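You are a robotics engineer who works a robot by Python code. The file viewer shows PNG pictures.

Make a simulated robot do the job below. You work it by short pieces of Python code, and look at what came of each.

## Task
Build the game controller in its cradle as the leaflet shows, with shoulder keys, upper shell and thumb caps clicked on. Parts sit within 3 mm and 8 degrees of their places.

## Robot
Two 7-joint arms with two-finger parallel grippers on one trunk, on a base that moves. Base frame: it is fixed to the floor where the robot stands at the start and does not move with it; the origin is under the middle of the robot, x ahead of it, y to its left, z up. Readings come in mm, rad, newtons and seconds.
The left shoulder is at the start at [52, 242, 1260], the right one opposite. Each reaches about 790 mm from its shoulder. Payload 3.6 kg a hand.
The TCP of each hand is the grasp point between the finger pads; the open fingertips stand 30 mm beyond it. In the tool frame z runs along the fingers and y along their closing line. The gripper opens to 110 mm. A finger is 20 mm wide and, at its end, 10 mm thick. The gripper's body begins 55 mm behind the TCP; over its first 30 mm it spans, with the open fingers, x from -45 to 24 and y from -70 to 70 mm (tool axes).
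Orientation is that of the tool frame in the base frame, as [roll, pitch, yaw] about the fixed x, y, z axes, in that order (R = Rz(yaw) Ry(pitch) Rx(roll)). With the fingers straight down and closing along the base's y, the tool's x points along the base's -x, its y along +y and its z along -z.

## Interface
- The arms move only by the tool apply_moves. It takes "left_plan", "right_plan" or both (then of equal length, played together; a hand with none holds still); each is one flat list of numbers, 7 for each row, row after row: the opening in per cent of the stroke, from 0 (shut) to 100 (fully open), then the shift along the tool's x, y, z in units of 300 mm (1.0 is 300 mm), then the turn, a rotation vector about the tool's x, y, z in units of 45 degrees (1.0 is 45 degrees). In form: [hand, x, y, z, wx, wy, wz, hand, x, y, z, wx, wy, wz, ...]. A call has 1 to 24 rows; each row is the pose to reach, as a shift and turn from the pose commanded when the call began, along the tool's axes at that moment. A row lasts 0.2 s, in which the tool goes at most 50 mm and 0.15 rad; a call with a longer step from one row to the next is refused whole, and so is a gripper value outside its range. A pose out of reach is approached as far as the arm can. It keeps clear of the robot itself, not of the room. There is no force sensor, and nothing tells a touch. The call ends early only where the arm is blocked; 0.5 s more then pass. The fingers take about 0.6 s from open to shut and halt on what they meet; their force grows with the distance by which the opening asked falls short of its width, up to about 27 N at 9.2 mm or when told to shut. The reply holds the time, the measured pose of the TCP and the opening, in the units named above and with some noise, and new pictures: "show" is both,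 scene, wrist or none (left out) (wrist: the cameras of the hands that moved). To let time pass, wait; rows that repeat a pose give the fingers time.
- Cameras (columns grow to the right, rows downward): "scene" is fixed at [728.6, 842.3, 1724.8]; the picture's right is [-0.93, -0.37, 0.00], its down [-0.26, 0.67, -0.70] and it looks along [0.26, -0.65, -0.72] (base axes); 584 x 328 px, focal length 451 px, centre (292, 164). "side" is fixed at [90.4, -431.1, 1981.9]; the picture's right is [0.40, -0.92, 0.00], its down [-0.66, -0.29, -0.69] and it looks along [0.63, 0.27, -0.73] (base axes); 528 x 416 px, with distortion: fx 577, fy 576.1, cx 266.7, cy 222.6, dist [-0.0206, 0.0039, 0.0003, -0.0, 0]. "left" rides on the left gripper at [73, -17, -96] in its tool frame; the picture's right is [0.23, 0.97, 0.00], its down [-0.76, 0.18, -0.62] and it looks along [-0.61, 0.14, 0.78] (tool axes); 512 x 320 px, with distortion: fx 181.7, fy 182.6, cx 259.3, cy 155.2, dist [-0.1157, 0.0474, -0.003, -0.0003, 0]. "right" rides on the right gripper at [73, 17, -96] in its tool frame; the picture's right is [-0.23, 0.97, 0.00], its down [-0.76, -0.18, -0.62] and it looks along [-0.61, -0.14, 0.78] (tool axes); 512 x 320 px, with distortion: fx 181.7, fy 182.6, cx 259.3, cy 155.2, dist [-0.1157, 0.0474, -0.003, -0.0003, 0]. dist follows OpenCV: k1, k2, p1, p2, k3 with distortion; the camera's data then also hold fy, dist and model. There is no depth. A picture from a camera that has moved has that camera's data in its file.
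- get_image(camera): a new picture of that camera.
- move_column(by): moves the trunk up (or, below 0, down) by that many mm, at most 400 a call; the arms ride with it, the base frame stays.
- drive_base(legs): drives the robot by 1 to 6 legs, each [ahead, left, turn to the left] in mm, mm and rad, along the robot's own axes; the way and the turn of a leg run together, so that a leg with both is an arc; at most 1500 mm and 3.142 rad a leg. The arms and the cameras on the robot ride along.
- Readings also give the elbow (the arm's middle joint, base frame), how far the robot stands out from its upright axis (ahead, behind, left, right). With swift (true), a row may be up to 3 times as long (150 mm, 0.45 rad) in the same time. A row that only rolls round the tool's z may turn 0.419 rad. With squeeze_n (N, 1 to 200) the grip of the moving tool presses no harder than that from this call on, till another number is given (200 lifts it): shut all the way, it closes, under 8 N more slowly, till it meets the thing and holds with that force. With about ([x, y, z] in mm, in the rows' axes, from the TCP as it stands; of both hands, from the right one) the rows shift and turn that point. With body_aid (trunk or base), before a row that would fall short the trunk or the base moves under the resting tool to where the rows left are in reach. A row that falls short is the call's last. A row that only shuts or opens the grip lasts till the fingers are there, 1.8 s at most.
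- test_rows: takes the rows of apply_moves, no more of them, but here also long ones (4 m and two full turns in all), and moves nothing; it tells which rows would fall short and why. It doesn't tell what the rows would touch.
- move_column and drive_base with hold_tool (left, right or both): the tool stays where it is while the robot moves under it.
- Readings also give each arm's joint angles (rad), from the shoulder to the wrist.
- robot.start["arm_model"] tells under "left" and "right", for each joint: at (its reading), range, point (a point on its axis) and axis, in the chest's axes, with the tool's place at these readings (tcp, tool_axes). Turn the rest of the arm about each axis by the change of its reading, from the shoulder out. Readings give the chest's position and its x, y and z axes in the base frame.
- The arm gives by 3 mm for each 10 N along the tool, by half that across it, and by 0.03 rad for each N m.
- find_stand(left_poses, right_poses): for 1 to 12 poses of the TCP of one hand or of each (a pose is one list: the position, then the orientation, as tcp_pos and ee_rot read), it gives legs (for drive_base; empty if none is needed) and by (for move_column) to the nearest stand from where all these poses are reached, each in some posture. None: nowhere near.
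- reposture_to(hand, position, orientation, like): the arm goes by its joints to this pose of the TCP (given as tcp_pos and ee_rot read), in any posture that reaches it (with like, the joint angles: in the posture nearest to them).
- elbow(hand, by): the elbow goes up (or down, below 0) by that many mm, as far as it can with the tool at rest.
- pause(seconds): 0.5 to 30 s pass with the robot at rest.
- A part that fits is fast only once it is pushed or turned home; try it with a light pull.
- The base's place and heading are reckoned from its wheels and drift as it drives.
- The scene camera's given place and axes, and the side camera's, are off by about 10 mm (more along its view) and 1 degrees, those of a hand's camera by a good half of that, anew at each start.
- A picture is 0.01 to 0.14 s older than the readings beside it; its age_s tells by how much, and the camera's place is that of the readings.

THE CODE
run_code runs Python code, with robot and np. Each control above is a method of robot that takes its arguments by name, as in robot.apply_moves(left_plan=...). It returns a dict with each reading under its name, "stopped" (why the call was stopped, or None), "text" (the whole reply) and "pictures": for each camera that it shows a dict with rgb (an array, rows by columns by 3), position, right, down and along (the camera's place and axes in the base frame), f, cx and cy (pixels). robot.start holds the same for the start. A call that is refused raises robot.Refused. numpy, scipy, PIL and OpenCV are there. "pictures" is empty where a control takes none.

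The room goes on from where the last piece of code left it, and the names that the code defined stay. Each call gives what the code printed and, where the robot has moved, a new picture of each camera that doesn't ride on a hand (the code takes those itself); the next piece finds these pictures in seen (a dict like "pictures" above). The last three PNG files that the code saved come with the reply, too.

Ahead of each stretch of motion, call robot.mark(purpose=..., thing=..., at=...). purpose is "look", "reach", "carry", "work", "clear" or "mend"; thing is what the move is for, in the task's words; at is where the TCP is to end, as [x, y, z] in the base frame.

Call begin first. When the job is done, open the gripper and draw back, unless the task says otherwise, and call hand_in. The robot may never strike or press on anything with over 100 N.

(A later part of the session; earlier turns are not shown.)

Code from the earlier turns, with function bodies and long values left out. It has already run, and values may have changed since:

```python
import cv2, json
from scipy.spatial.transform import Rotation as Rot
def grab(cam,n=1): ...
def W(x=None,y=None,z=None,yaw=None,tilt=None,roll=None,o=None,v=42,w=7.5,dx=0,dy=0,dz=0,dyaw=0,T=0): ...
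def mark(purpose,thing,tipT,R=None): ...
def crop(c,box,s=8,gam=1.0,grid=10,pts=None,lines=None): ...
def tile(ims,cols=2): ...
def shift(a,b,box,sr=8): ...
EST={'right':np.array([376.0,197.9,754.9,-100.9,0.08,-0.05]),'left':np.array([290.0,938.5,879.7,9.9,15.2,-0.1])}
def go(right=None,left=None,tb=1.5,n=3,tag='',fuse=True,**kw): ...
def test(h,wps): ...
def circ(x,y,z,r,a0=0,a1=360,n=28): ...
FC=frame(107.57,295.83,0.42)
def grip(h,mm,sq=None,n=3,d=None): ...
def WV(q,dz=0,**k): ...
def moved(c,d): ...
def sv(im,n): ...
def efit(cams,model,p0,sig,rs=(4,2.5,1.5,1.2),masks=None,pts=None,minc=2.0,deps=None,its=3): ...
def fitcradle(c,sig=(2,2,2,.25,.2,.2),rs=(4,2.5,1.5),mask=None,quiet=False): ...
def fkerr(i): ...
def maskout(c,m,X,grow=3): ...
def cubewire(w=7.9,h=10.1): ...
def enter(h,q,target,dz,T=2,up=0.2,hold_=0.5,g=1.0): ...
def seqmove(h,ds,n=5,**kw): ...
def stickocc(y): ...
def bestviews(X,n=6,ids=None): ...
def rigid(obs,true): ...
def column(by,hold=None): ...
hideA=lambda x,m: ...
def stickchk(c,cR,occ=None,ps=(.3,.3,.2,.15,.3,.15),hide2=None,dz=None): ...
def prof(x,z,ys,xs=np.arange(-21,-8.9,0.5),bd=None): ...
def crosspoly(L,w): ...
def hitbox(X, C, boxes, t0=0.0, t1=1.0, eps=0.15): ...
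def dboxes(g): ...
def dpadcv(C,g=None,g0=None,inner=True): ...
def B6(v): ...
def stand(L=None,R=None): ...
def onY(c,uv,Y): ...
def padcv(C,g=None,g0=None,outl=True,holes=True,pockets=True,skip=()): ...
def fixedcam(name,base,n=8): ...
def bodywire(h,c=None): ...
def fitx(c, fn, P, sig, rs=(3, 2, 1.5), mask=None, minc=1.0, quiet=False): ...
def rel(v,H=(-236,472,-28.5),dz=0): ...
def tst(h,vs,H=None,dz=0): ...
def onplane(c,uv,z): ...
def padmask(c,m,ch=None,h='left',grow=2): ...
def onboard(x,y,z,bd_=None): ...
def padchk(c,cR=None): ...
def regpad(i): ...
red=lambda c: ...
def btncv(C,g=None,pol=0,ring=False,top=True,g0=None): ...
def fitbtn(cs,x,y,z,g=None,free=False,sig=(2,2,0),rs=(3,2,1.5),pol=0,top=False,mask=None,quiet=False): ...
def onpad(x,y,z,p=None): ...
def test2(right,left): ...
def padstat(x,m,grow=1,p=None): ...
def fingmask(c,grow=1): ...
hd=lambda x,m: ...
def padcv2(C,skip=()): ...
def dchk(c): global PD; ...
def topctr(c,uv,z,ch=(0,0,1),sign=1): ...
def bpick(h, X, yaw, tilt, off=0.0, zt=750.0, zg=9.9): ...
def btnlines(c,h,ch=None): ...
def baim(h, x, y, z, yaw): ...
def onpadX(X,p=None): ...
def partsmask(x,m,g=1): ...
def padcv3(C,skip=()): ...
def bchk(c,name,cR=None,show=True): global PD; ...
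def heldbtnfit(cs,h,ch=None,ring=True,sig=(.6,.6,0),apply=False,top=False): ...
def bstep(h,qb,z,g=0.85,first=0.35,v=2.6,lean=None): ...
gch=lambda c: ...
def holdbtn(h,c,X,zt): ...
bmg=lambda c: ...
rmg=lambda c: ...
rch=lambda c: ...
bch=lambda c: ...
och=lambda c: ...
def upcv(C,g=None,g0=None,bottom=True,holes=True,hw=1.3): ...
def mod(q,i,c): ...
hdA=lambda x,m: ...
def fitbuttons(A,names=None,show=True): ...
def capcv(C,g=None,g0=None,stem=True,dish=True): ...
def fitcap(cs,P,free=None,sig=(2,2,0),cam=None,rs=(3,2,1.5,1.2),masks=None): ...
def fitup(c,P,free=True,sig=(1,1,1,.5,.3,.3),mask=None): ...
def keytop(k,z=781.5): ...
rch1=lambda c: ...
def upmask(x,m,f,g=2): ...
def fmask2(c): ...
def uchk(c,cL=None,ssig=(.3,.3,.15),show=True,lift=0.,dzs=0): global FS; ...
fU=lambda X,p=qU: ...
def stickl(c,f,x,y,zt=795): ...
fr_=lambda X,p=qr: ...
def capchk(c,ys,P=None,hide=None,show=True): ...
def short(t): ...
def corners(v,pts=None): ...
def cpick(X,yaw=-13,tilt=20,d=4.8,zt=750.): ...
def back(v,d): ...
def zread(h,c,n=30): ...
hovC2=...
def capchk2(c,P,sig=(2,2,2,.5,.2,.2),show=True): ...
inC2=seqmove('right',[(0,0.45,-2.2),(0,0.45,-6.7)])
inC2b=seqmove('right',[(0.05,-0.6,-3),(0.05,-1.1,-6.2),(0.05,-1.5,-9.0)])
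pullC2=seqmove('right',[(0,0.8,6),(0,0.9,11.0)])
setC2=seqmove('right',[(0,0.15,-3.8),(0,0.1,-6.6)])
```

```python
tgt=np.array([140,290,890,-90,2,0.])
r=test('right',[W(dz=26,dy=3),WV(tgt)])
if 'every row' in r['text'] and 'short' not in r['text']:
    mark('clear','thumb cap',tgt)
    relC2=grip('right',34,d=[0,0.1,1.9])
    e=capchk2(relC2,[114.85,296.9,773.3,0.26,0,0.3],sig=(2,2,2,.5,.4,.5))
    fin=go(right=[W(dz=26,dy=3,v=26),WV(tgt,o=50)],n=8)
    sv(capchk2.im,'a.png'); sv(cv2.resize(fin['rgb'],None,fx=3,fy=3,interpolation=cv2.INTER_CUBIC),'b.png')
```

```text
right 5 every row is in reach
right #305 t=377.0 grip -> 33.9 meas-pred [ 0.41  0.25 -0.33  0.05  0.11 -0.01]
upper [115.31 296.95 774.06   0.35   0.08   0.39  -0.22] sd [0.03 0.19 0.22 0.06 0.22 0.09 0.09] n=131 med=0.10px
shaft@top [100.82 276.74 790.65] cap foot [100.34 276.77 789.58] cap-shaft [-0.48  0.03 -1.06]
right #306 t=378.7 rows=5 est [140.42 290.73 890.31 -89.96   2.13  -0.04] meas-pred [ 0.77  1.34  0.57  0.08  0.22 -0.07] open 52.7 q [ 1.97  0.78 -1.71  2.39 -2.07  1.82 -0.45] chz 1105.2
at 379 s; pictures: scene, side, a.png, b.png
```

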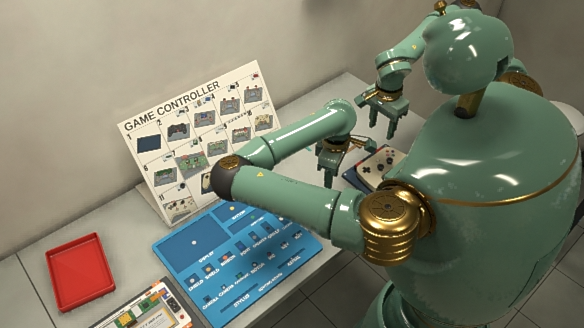

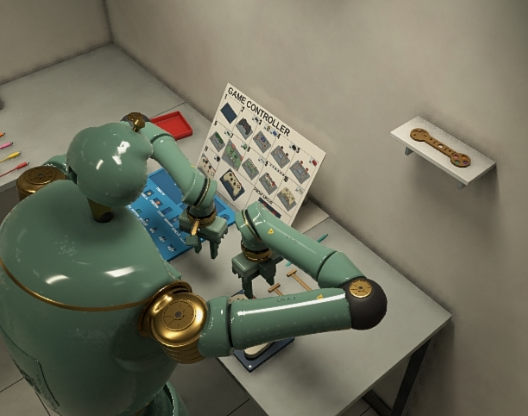

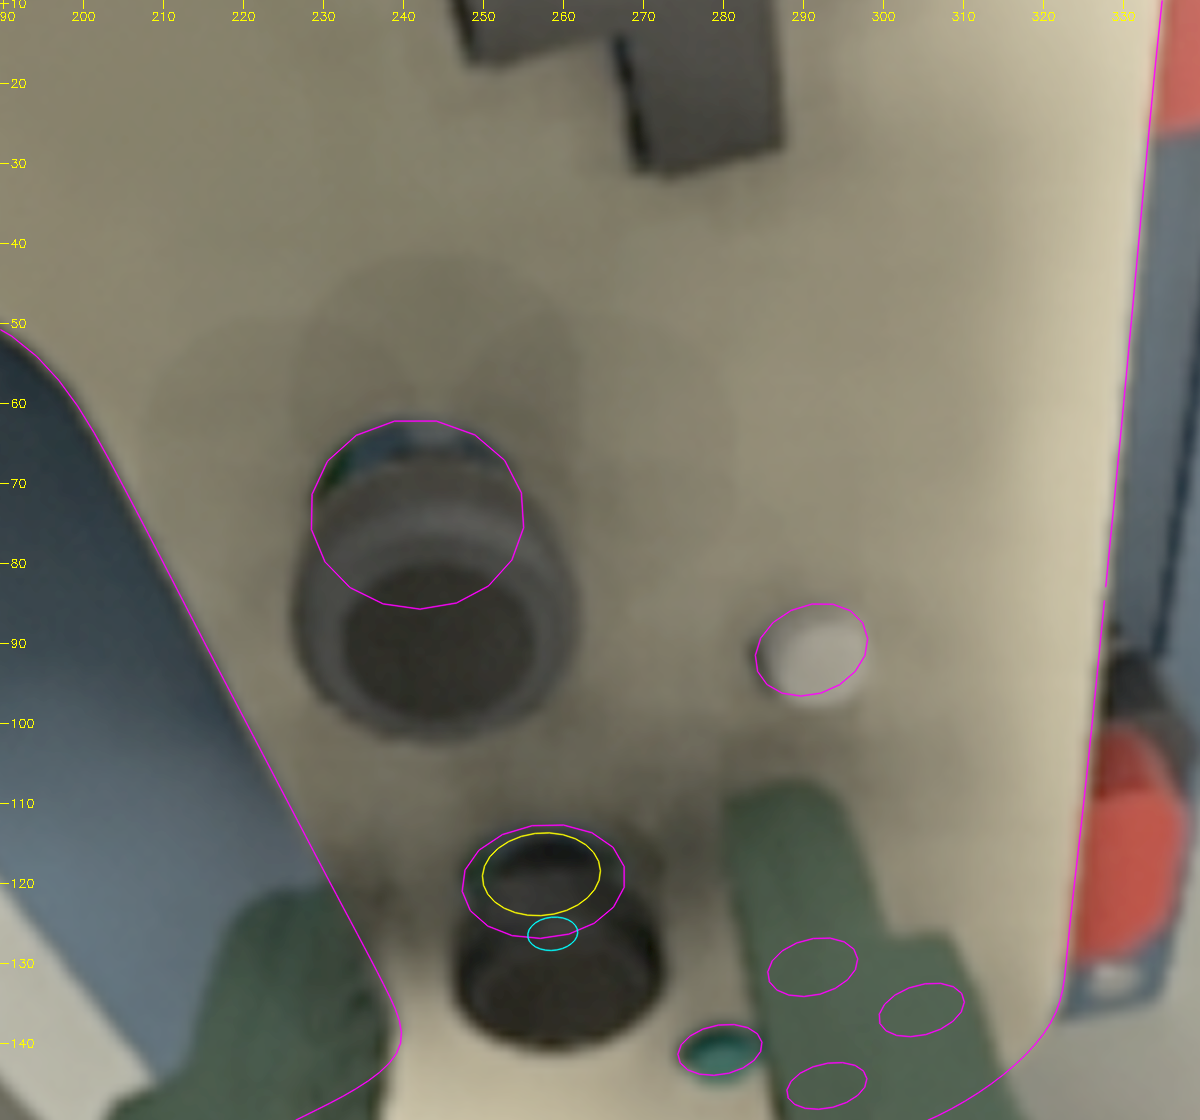

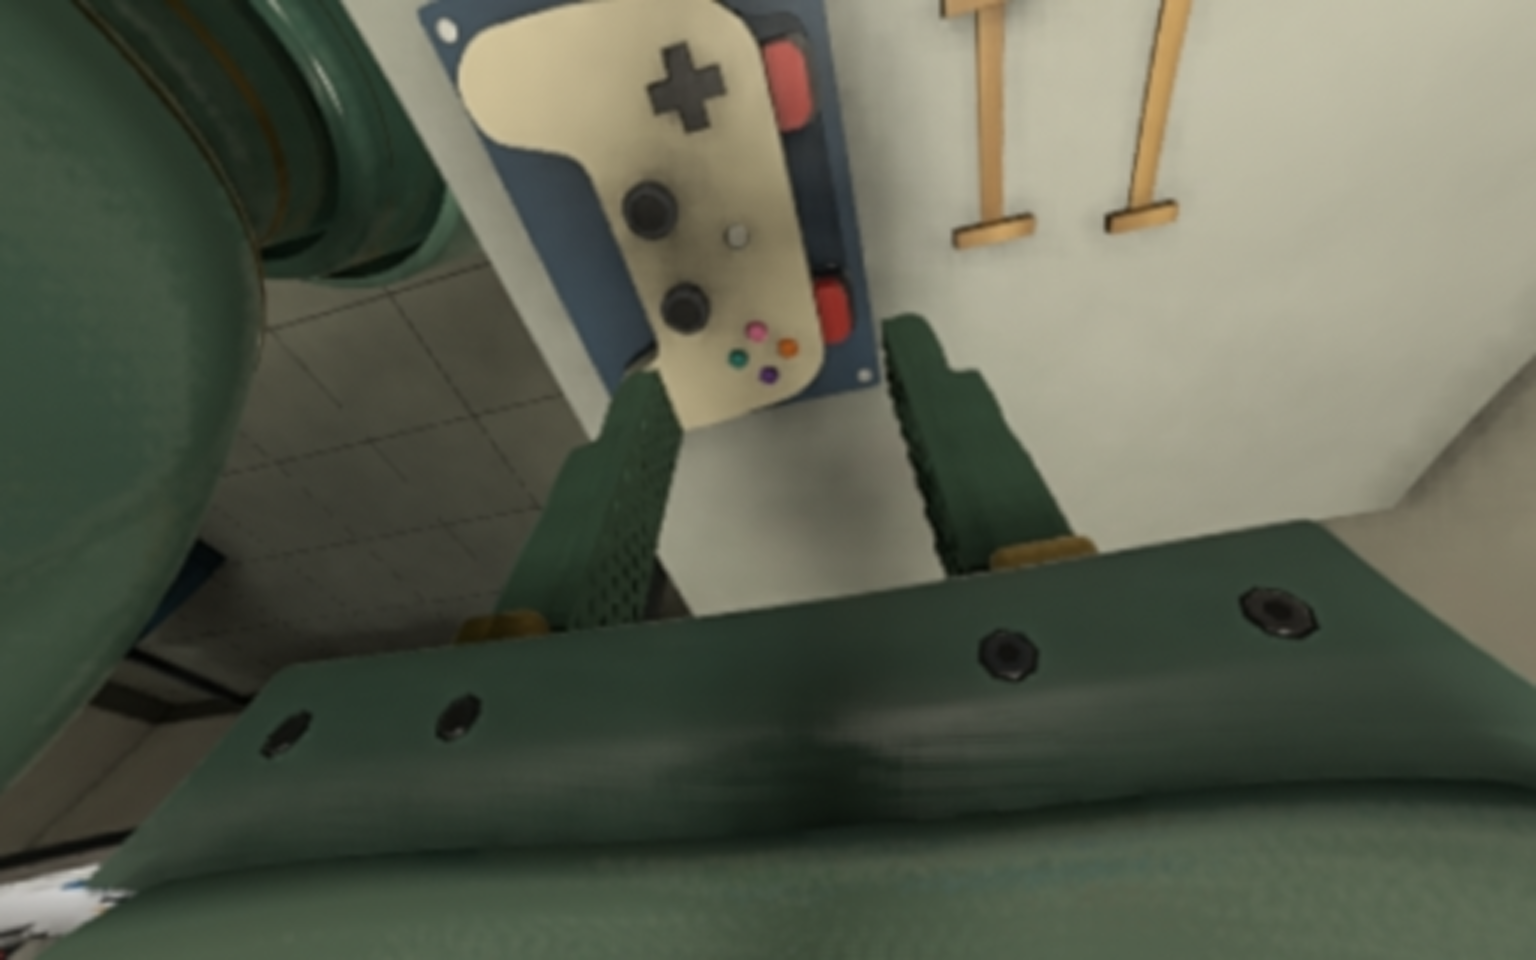

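```python
c=fin; P=np.array([115,297,773,0.3,0,0.]); f0=lambda X,p=P:np.array(X)@Rot.from_euler('ZYX',p[3:6],degrees=True).as_matrix().T+p[:3]
m=fmask2(c)
for y in(20,-20): m=maskout(c,m,f0(np.r_[circ(-14.7,y,25,11),circ(-14.7,y,31.5,11),circ(-14.7,y,17,7.7)]),2)
q=fitup(c,P,mask=m,sig=(2,2,2,.5,.5,.5)); L=efit.lines[0]; f=lambda X,p=q:np.array(X)@Rot.from_euler('ZYX',p[3:6],degrees=True).as_matrix().T+p[:3]
d=fitcradle(c,mask=upmask(c,fmask2(c),f),sig=(3,3,2,.5,.2,.2))
cm=moved(c,d); q2=fitup(cm,np.r_[q[:3]+d[:3],q[3:6]],mask=m,sig=(2,2,2,.5,.5,.5)); print('shell in cradle frame',FC.inv([q2[:3]]),q2[3]-0.42,q2[4:6])
for y in(20,-20):
    X=f([[-14.99,y,16.7]])[0]; k=fitcap([c],X+[0.4,0,0.3],sig=(1,1,0)); L=L+efit.lines[0]; print('cap',y,k[:3]-X)
r=relC2
for y in(20,-20):
    X=capchk2.f([[-14.99,y,16.7]])[0]; k=fitcap([r],X+[0.4,0,0.3],sig=(1,1,0)); print('close cap',y,k[:3]-X)
sv(crop(c,(130,0,310,150),7,0.7,lines=L),'a.png')
st=robot.start['pictures']
now={k:robot.get_image(camera=k)['pictures'][k] for k in('scene','side')}
sv(tile([cv2.resize(x['rgb'],None,fx=1.6,fy=1.6,interpolation=cv2.INTER_CUBIC) for x in(st['scene'],now['scene'],st['side'],now['side'])]),'b.png')
s=grab('side',10); s2=grab('scene',10)
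sv(tile([crop(s,(195,75,335,250),6,0.9,grid=0),crop(s2,(115,55,285,230),6,0.9,grid=0)]),'c.png')
```

```text
upper [114.21 296.6  772.42   0.33   0.55   0.27  -0.25] sd [0.08 0.05 0.15 0.04 0.22 0.12 0.03] n=320 med=0.20px
cradle fit [ 2.69  0.51 -0.07  0.11  0.18  0.24] sd [0.33 0.35 0.16 0.05 0.12 0.13] n=140 med=0.07px
upper [117.31 296.69 772.2    0.41   0.55   0.07  -0.26] sd [0.09 0.05 0.15 0.04 0.22 0.13 0.03] n=321 med=0.21px
shell in cradle frame [[  9.75   0.79 772.2 ]] -0.008309335969793996 [0.55 0.07]
cap [100.16 316.4  789.66   9.92   8.4   12.7    6.55  14.2    5.6 ] sd [0.08 0.07 0.   0.   0.   0.   0.   0.   0.  ] n=55 med=0.10px 
cap 20 [ 0.88 -0.04  0.3 ]
cap [100.22 277.31 789.47   9.92   8.4   12.7    6.55  14.2    5.6 ] sd [0.09 0.1  0.   0.   0.   0.   0.   0.   0.  ] n=49 med=0.16px 
cap -20 [0.73 0.86 0.3 ]
cap [101.21 316.5  791.22   9.92   8.4   12.7    6.55  14.2    5.6 ] sd [0.05 0.07 0.   0.   0.   0.   0.   0.   0.  ] n=48 med=0.27px 
close cap 20 [ 0.99 -0.24  0.3 ]
cap [101.27 277.45 790.95   9.92   8.4   12.7    6.55  14.2    5.6 ] sd [0.09 0.11 0.   0.   0.   0.   0.   0.   0.  ] n=50 med=0.34px 
close cap -20 [0.81 0.7  0.3 ]
at 379 s; pictures: a.png, b.png, c.png
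```

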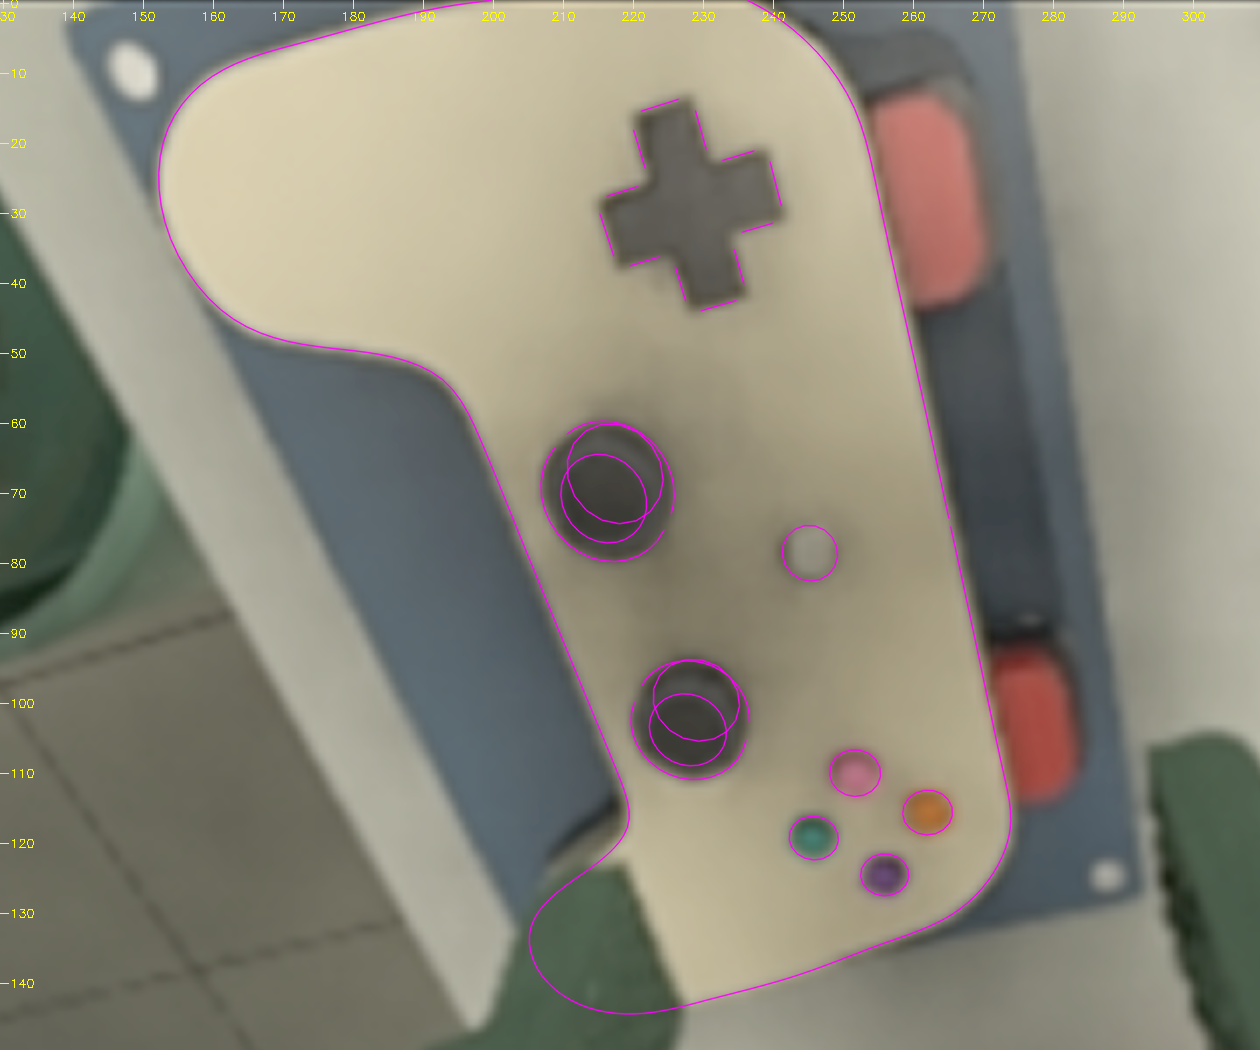

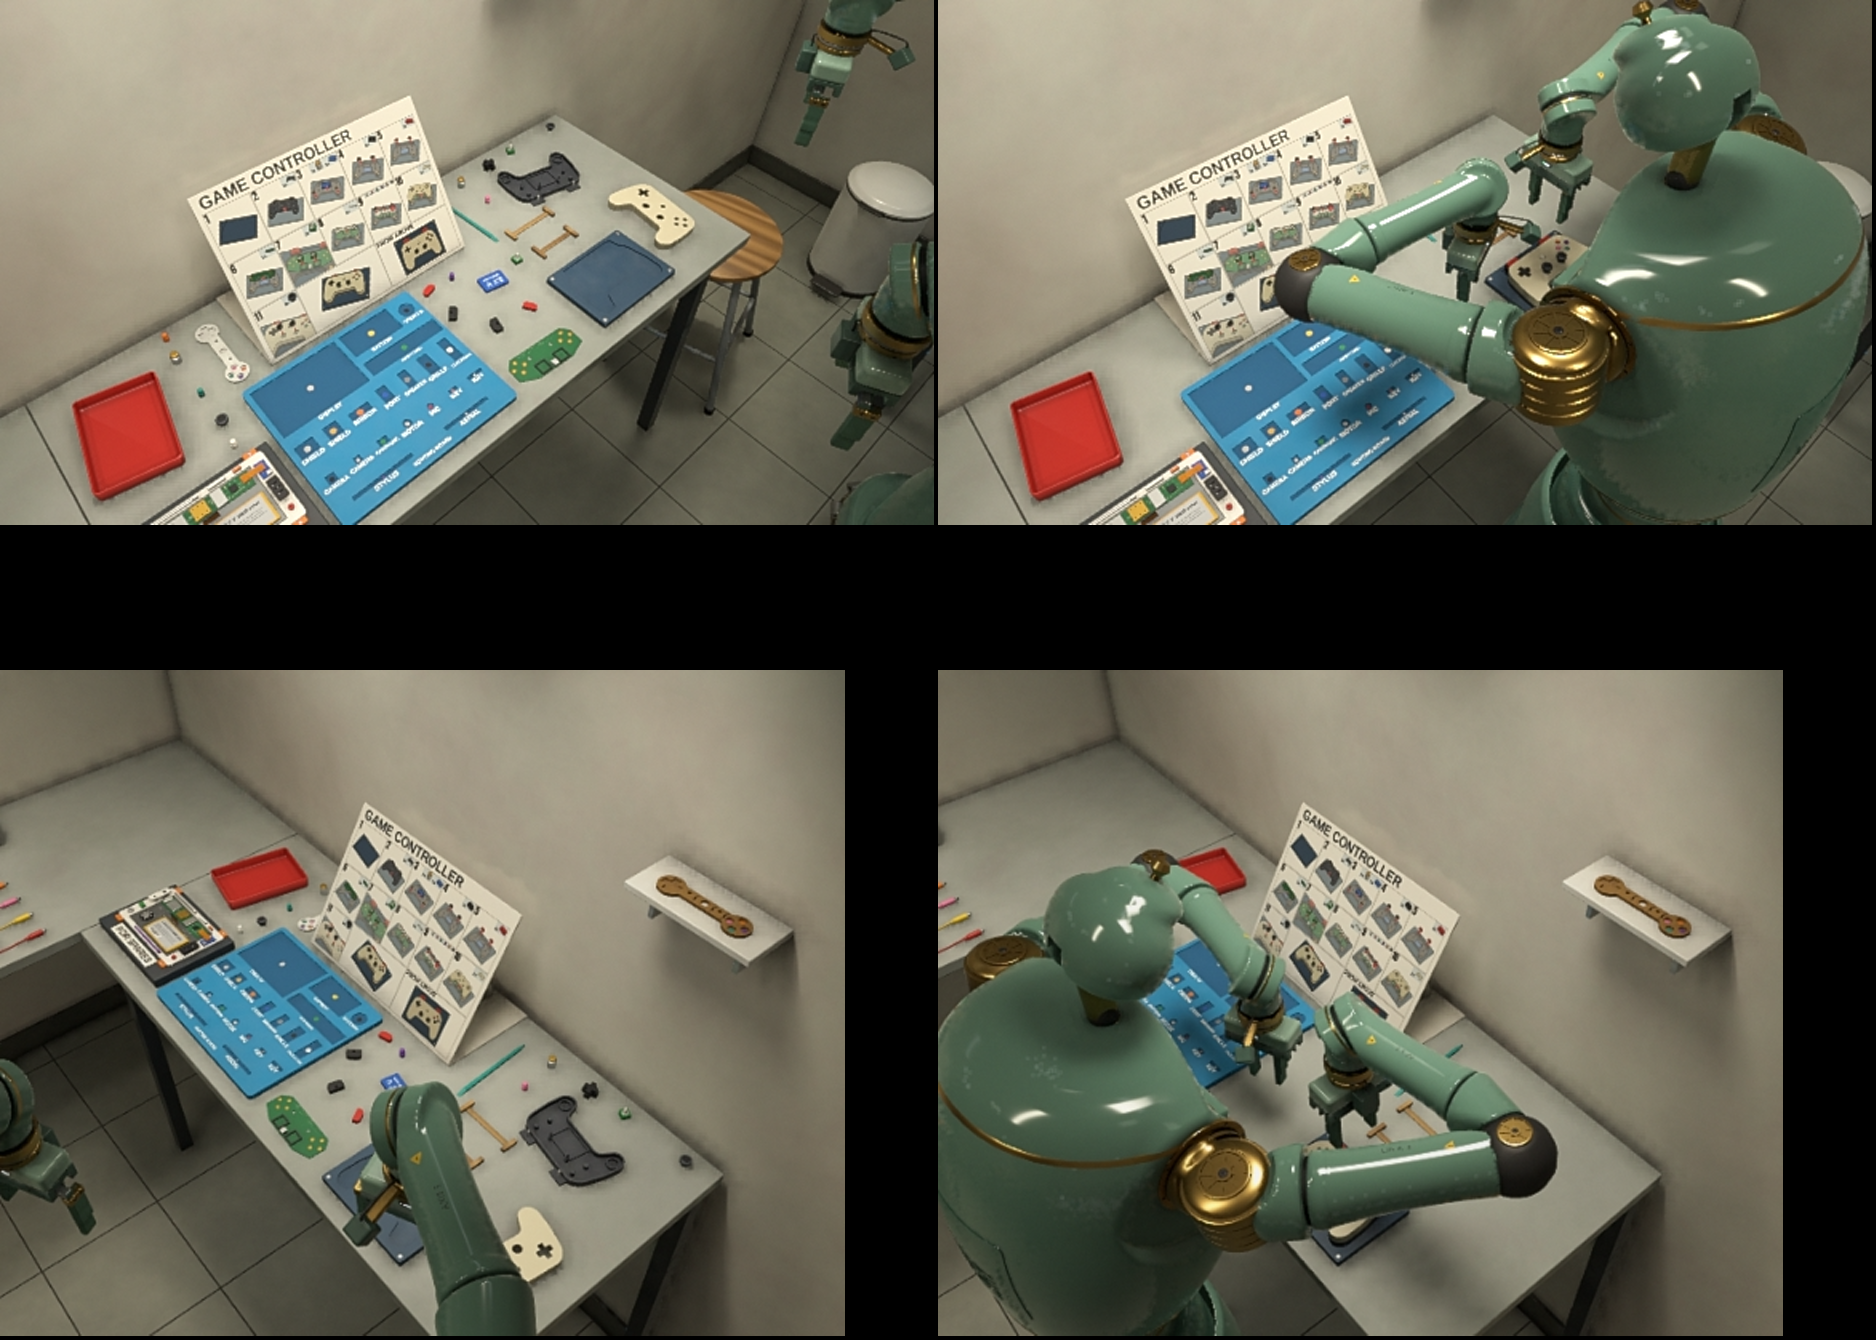

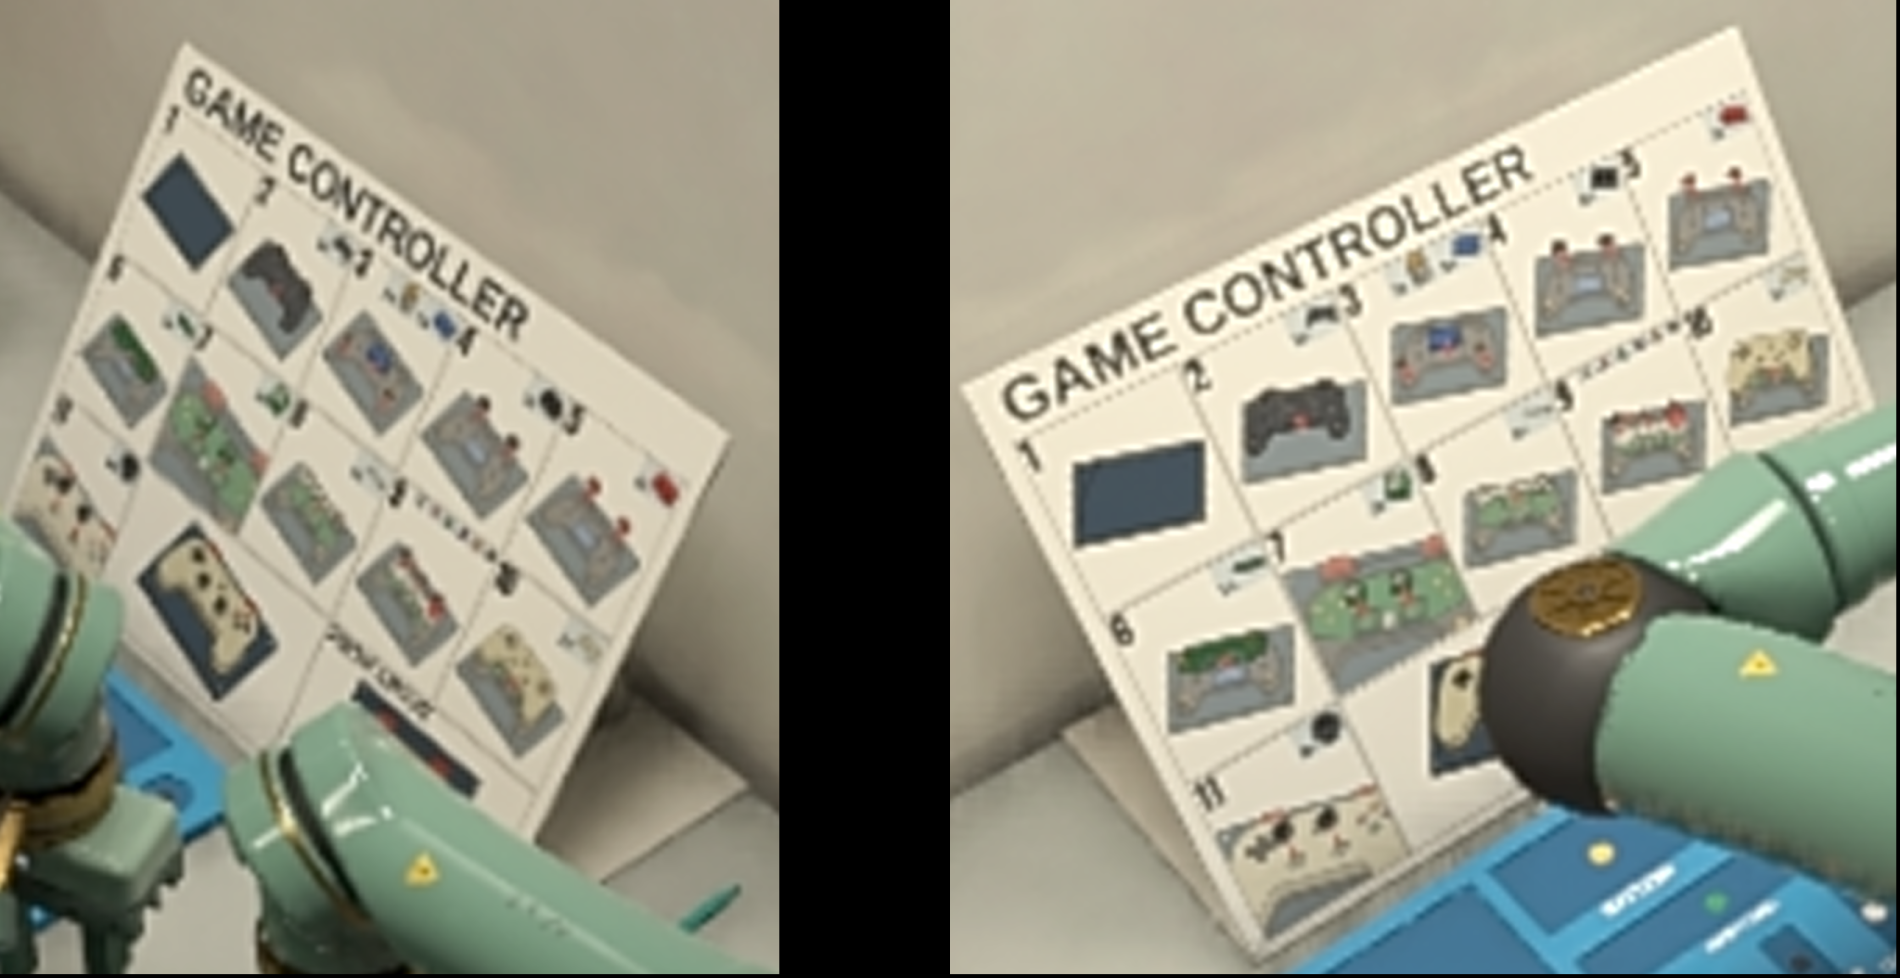

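Request:
hand_in()

```text
Handed in.
```

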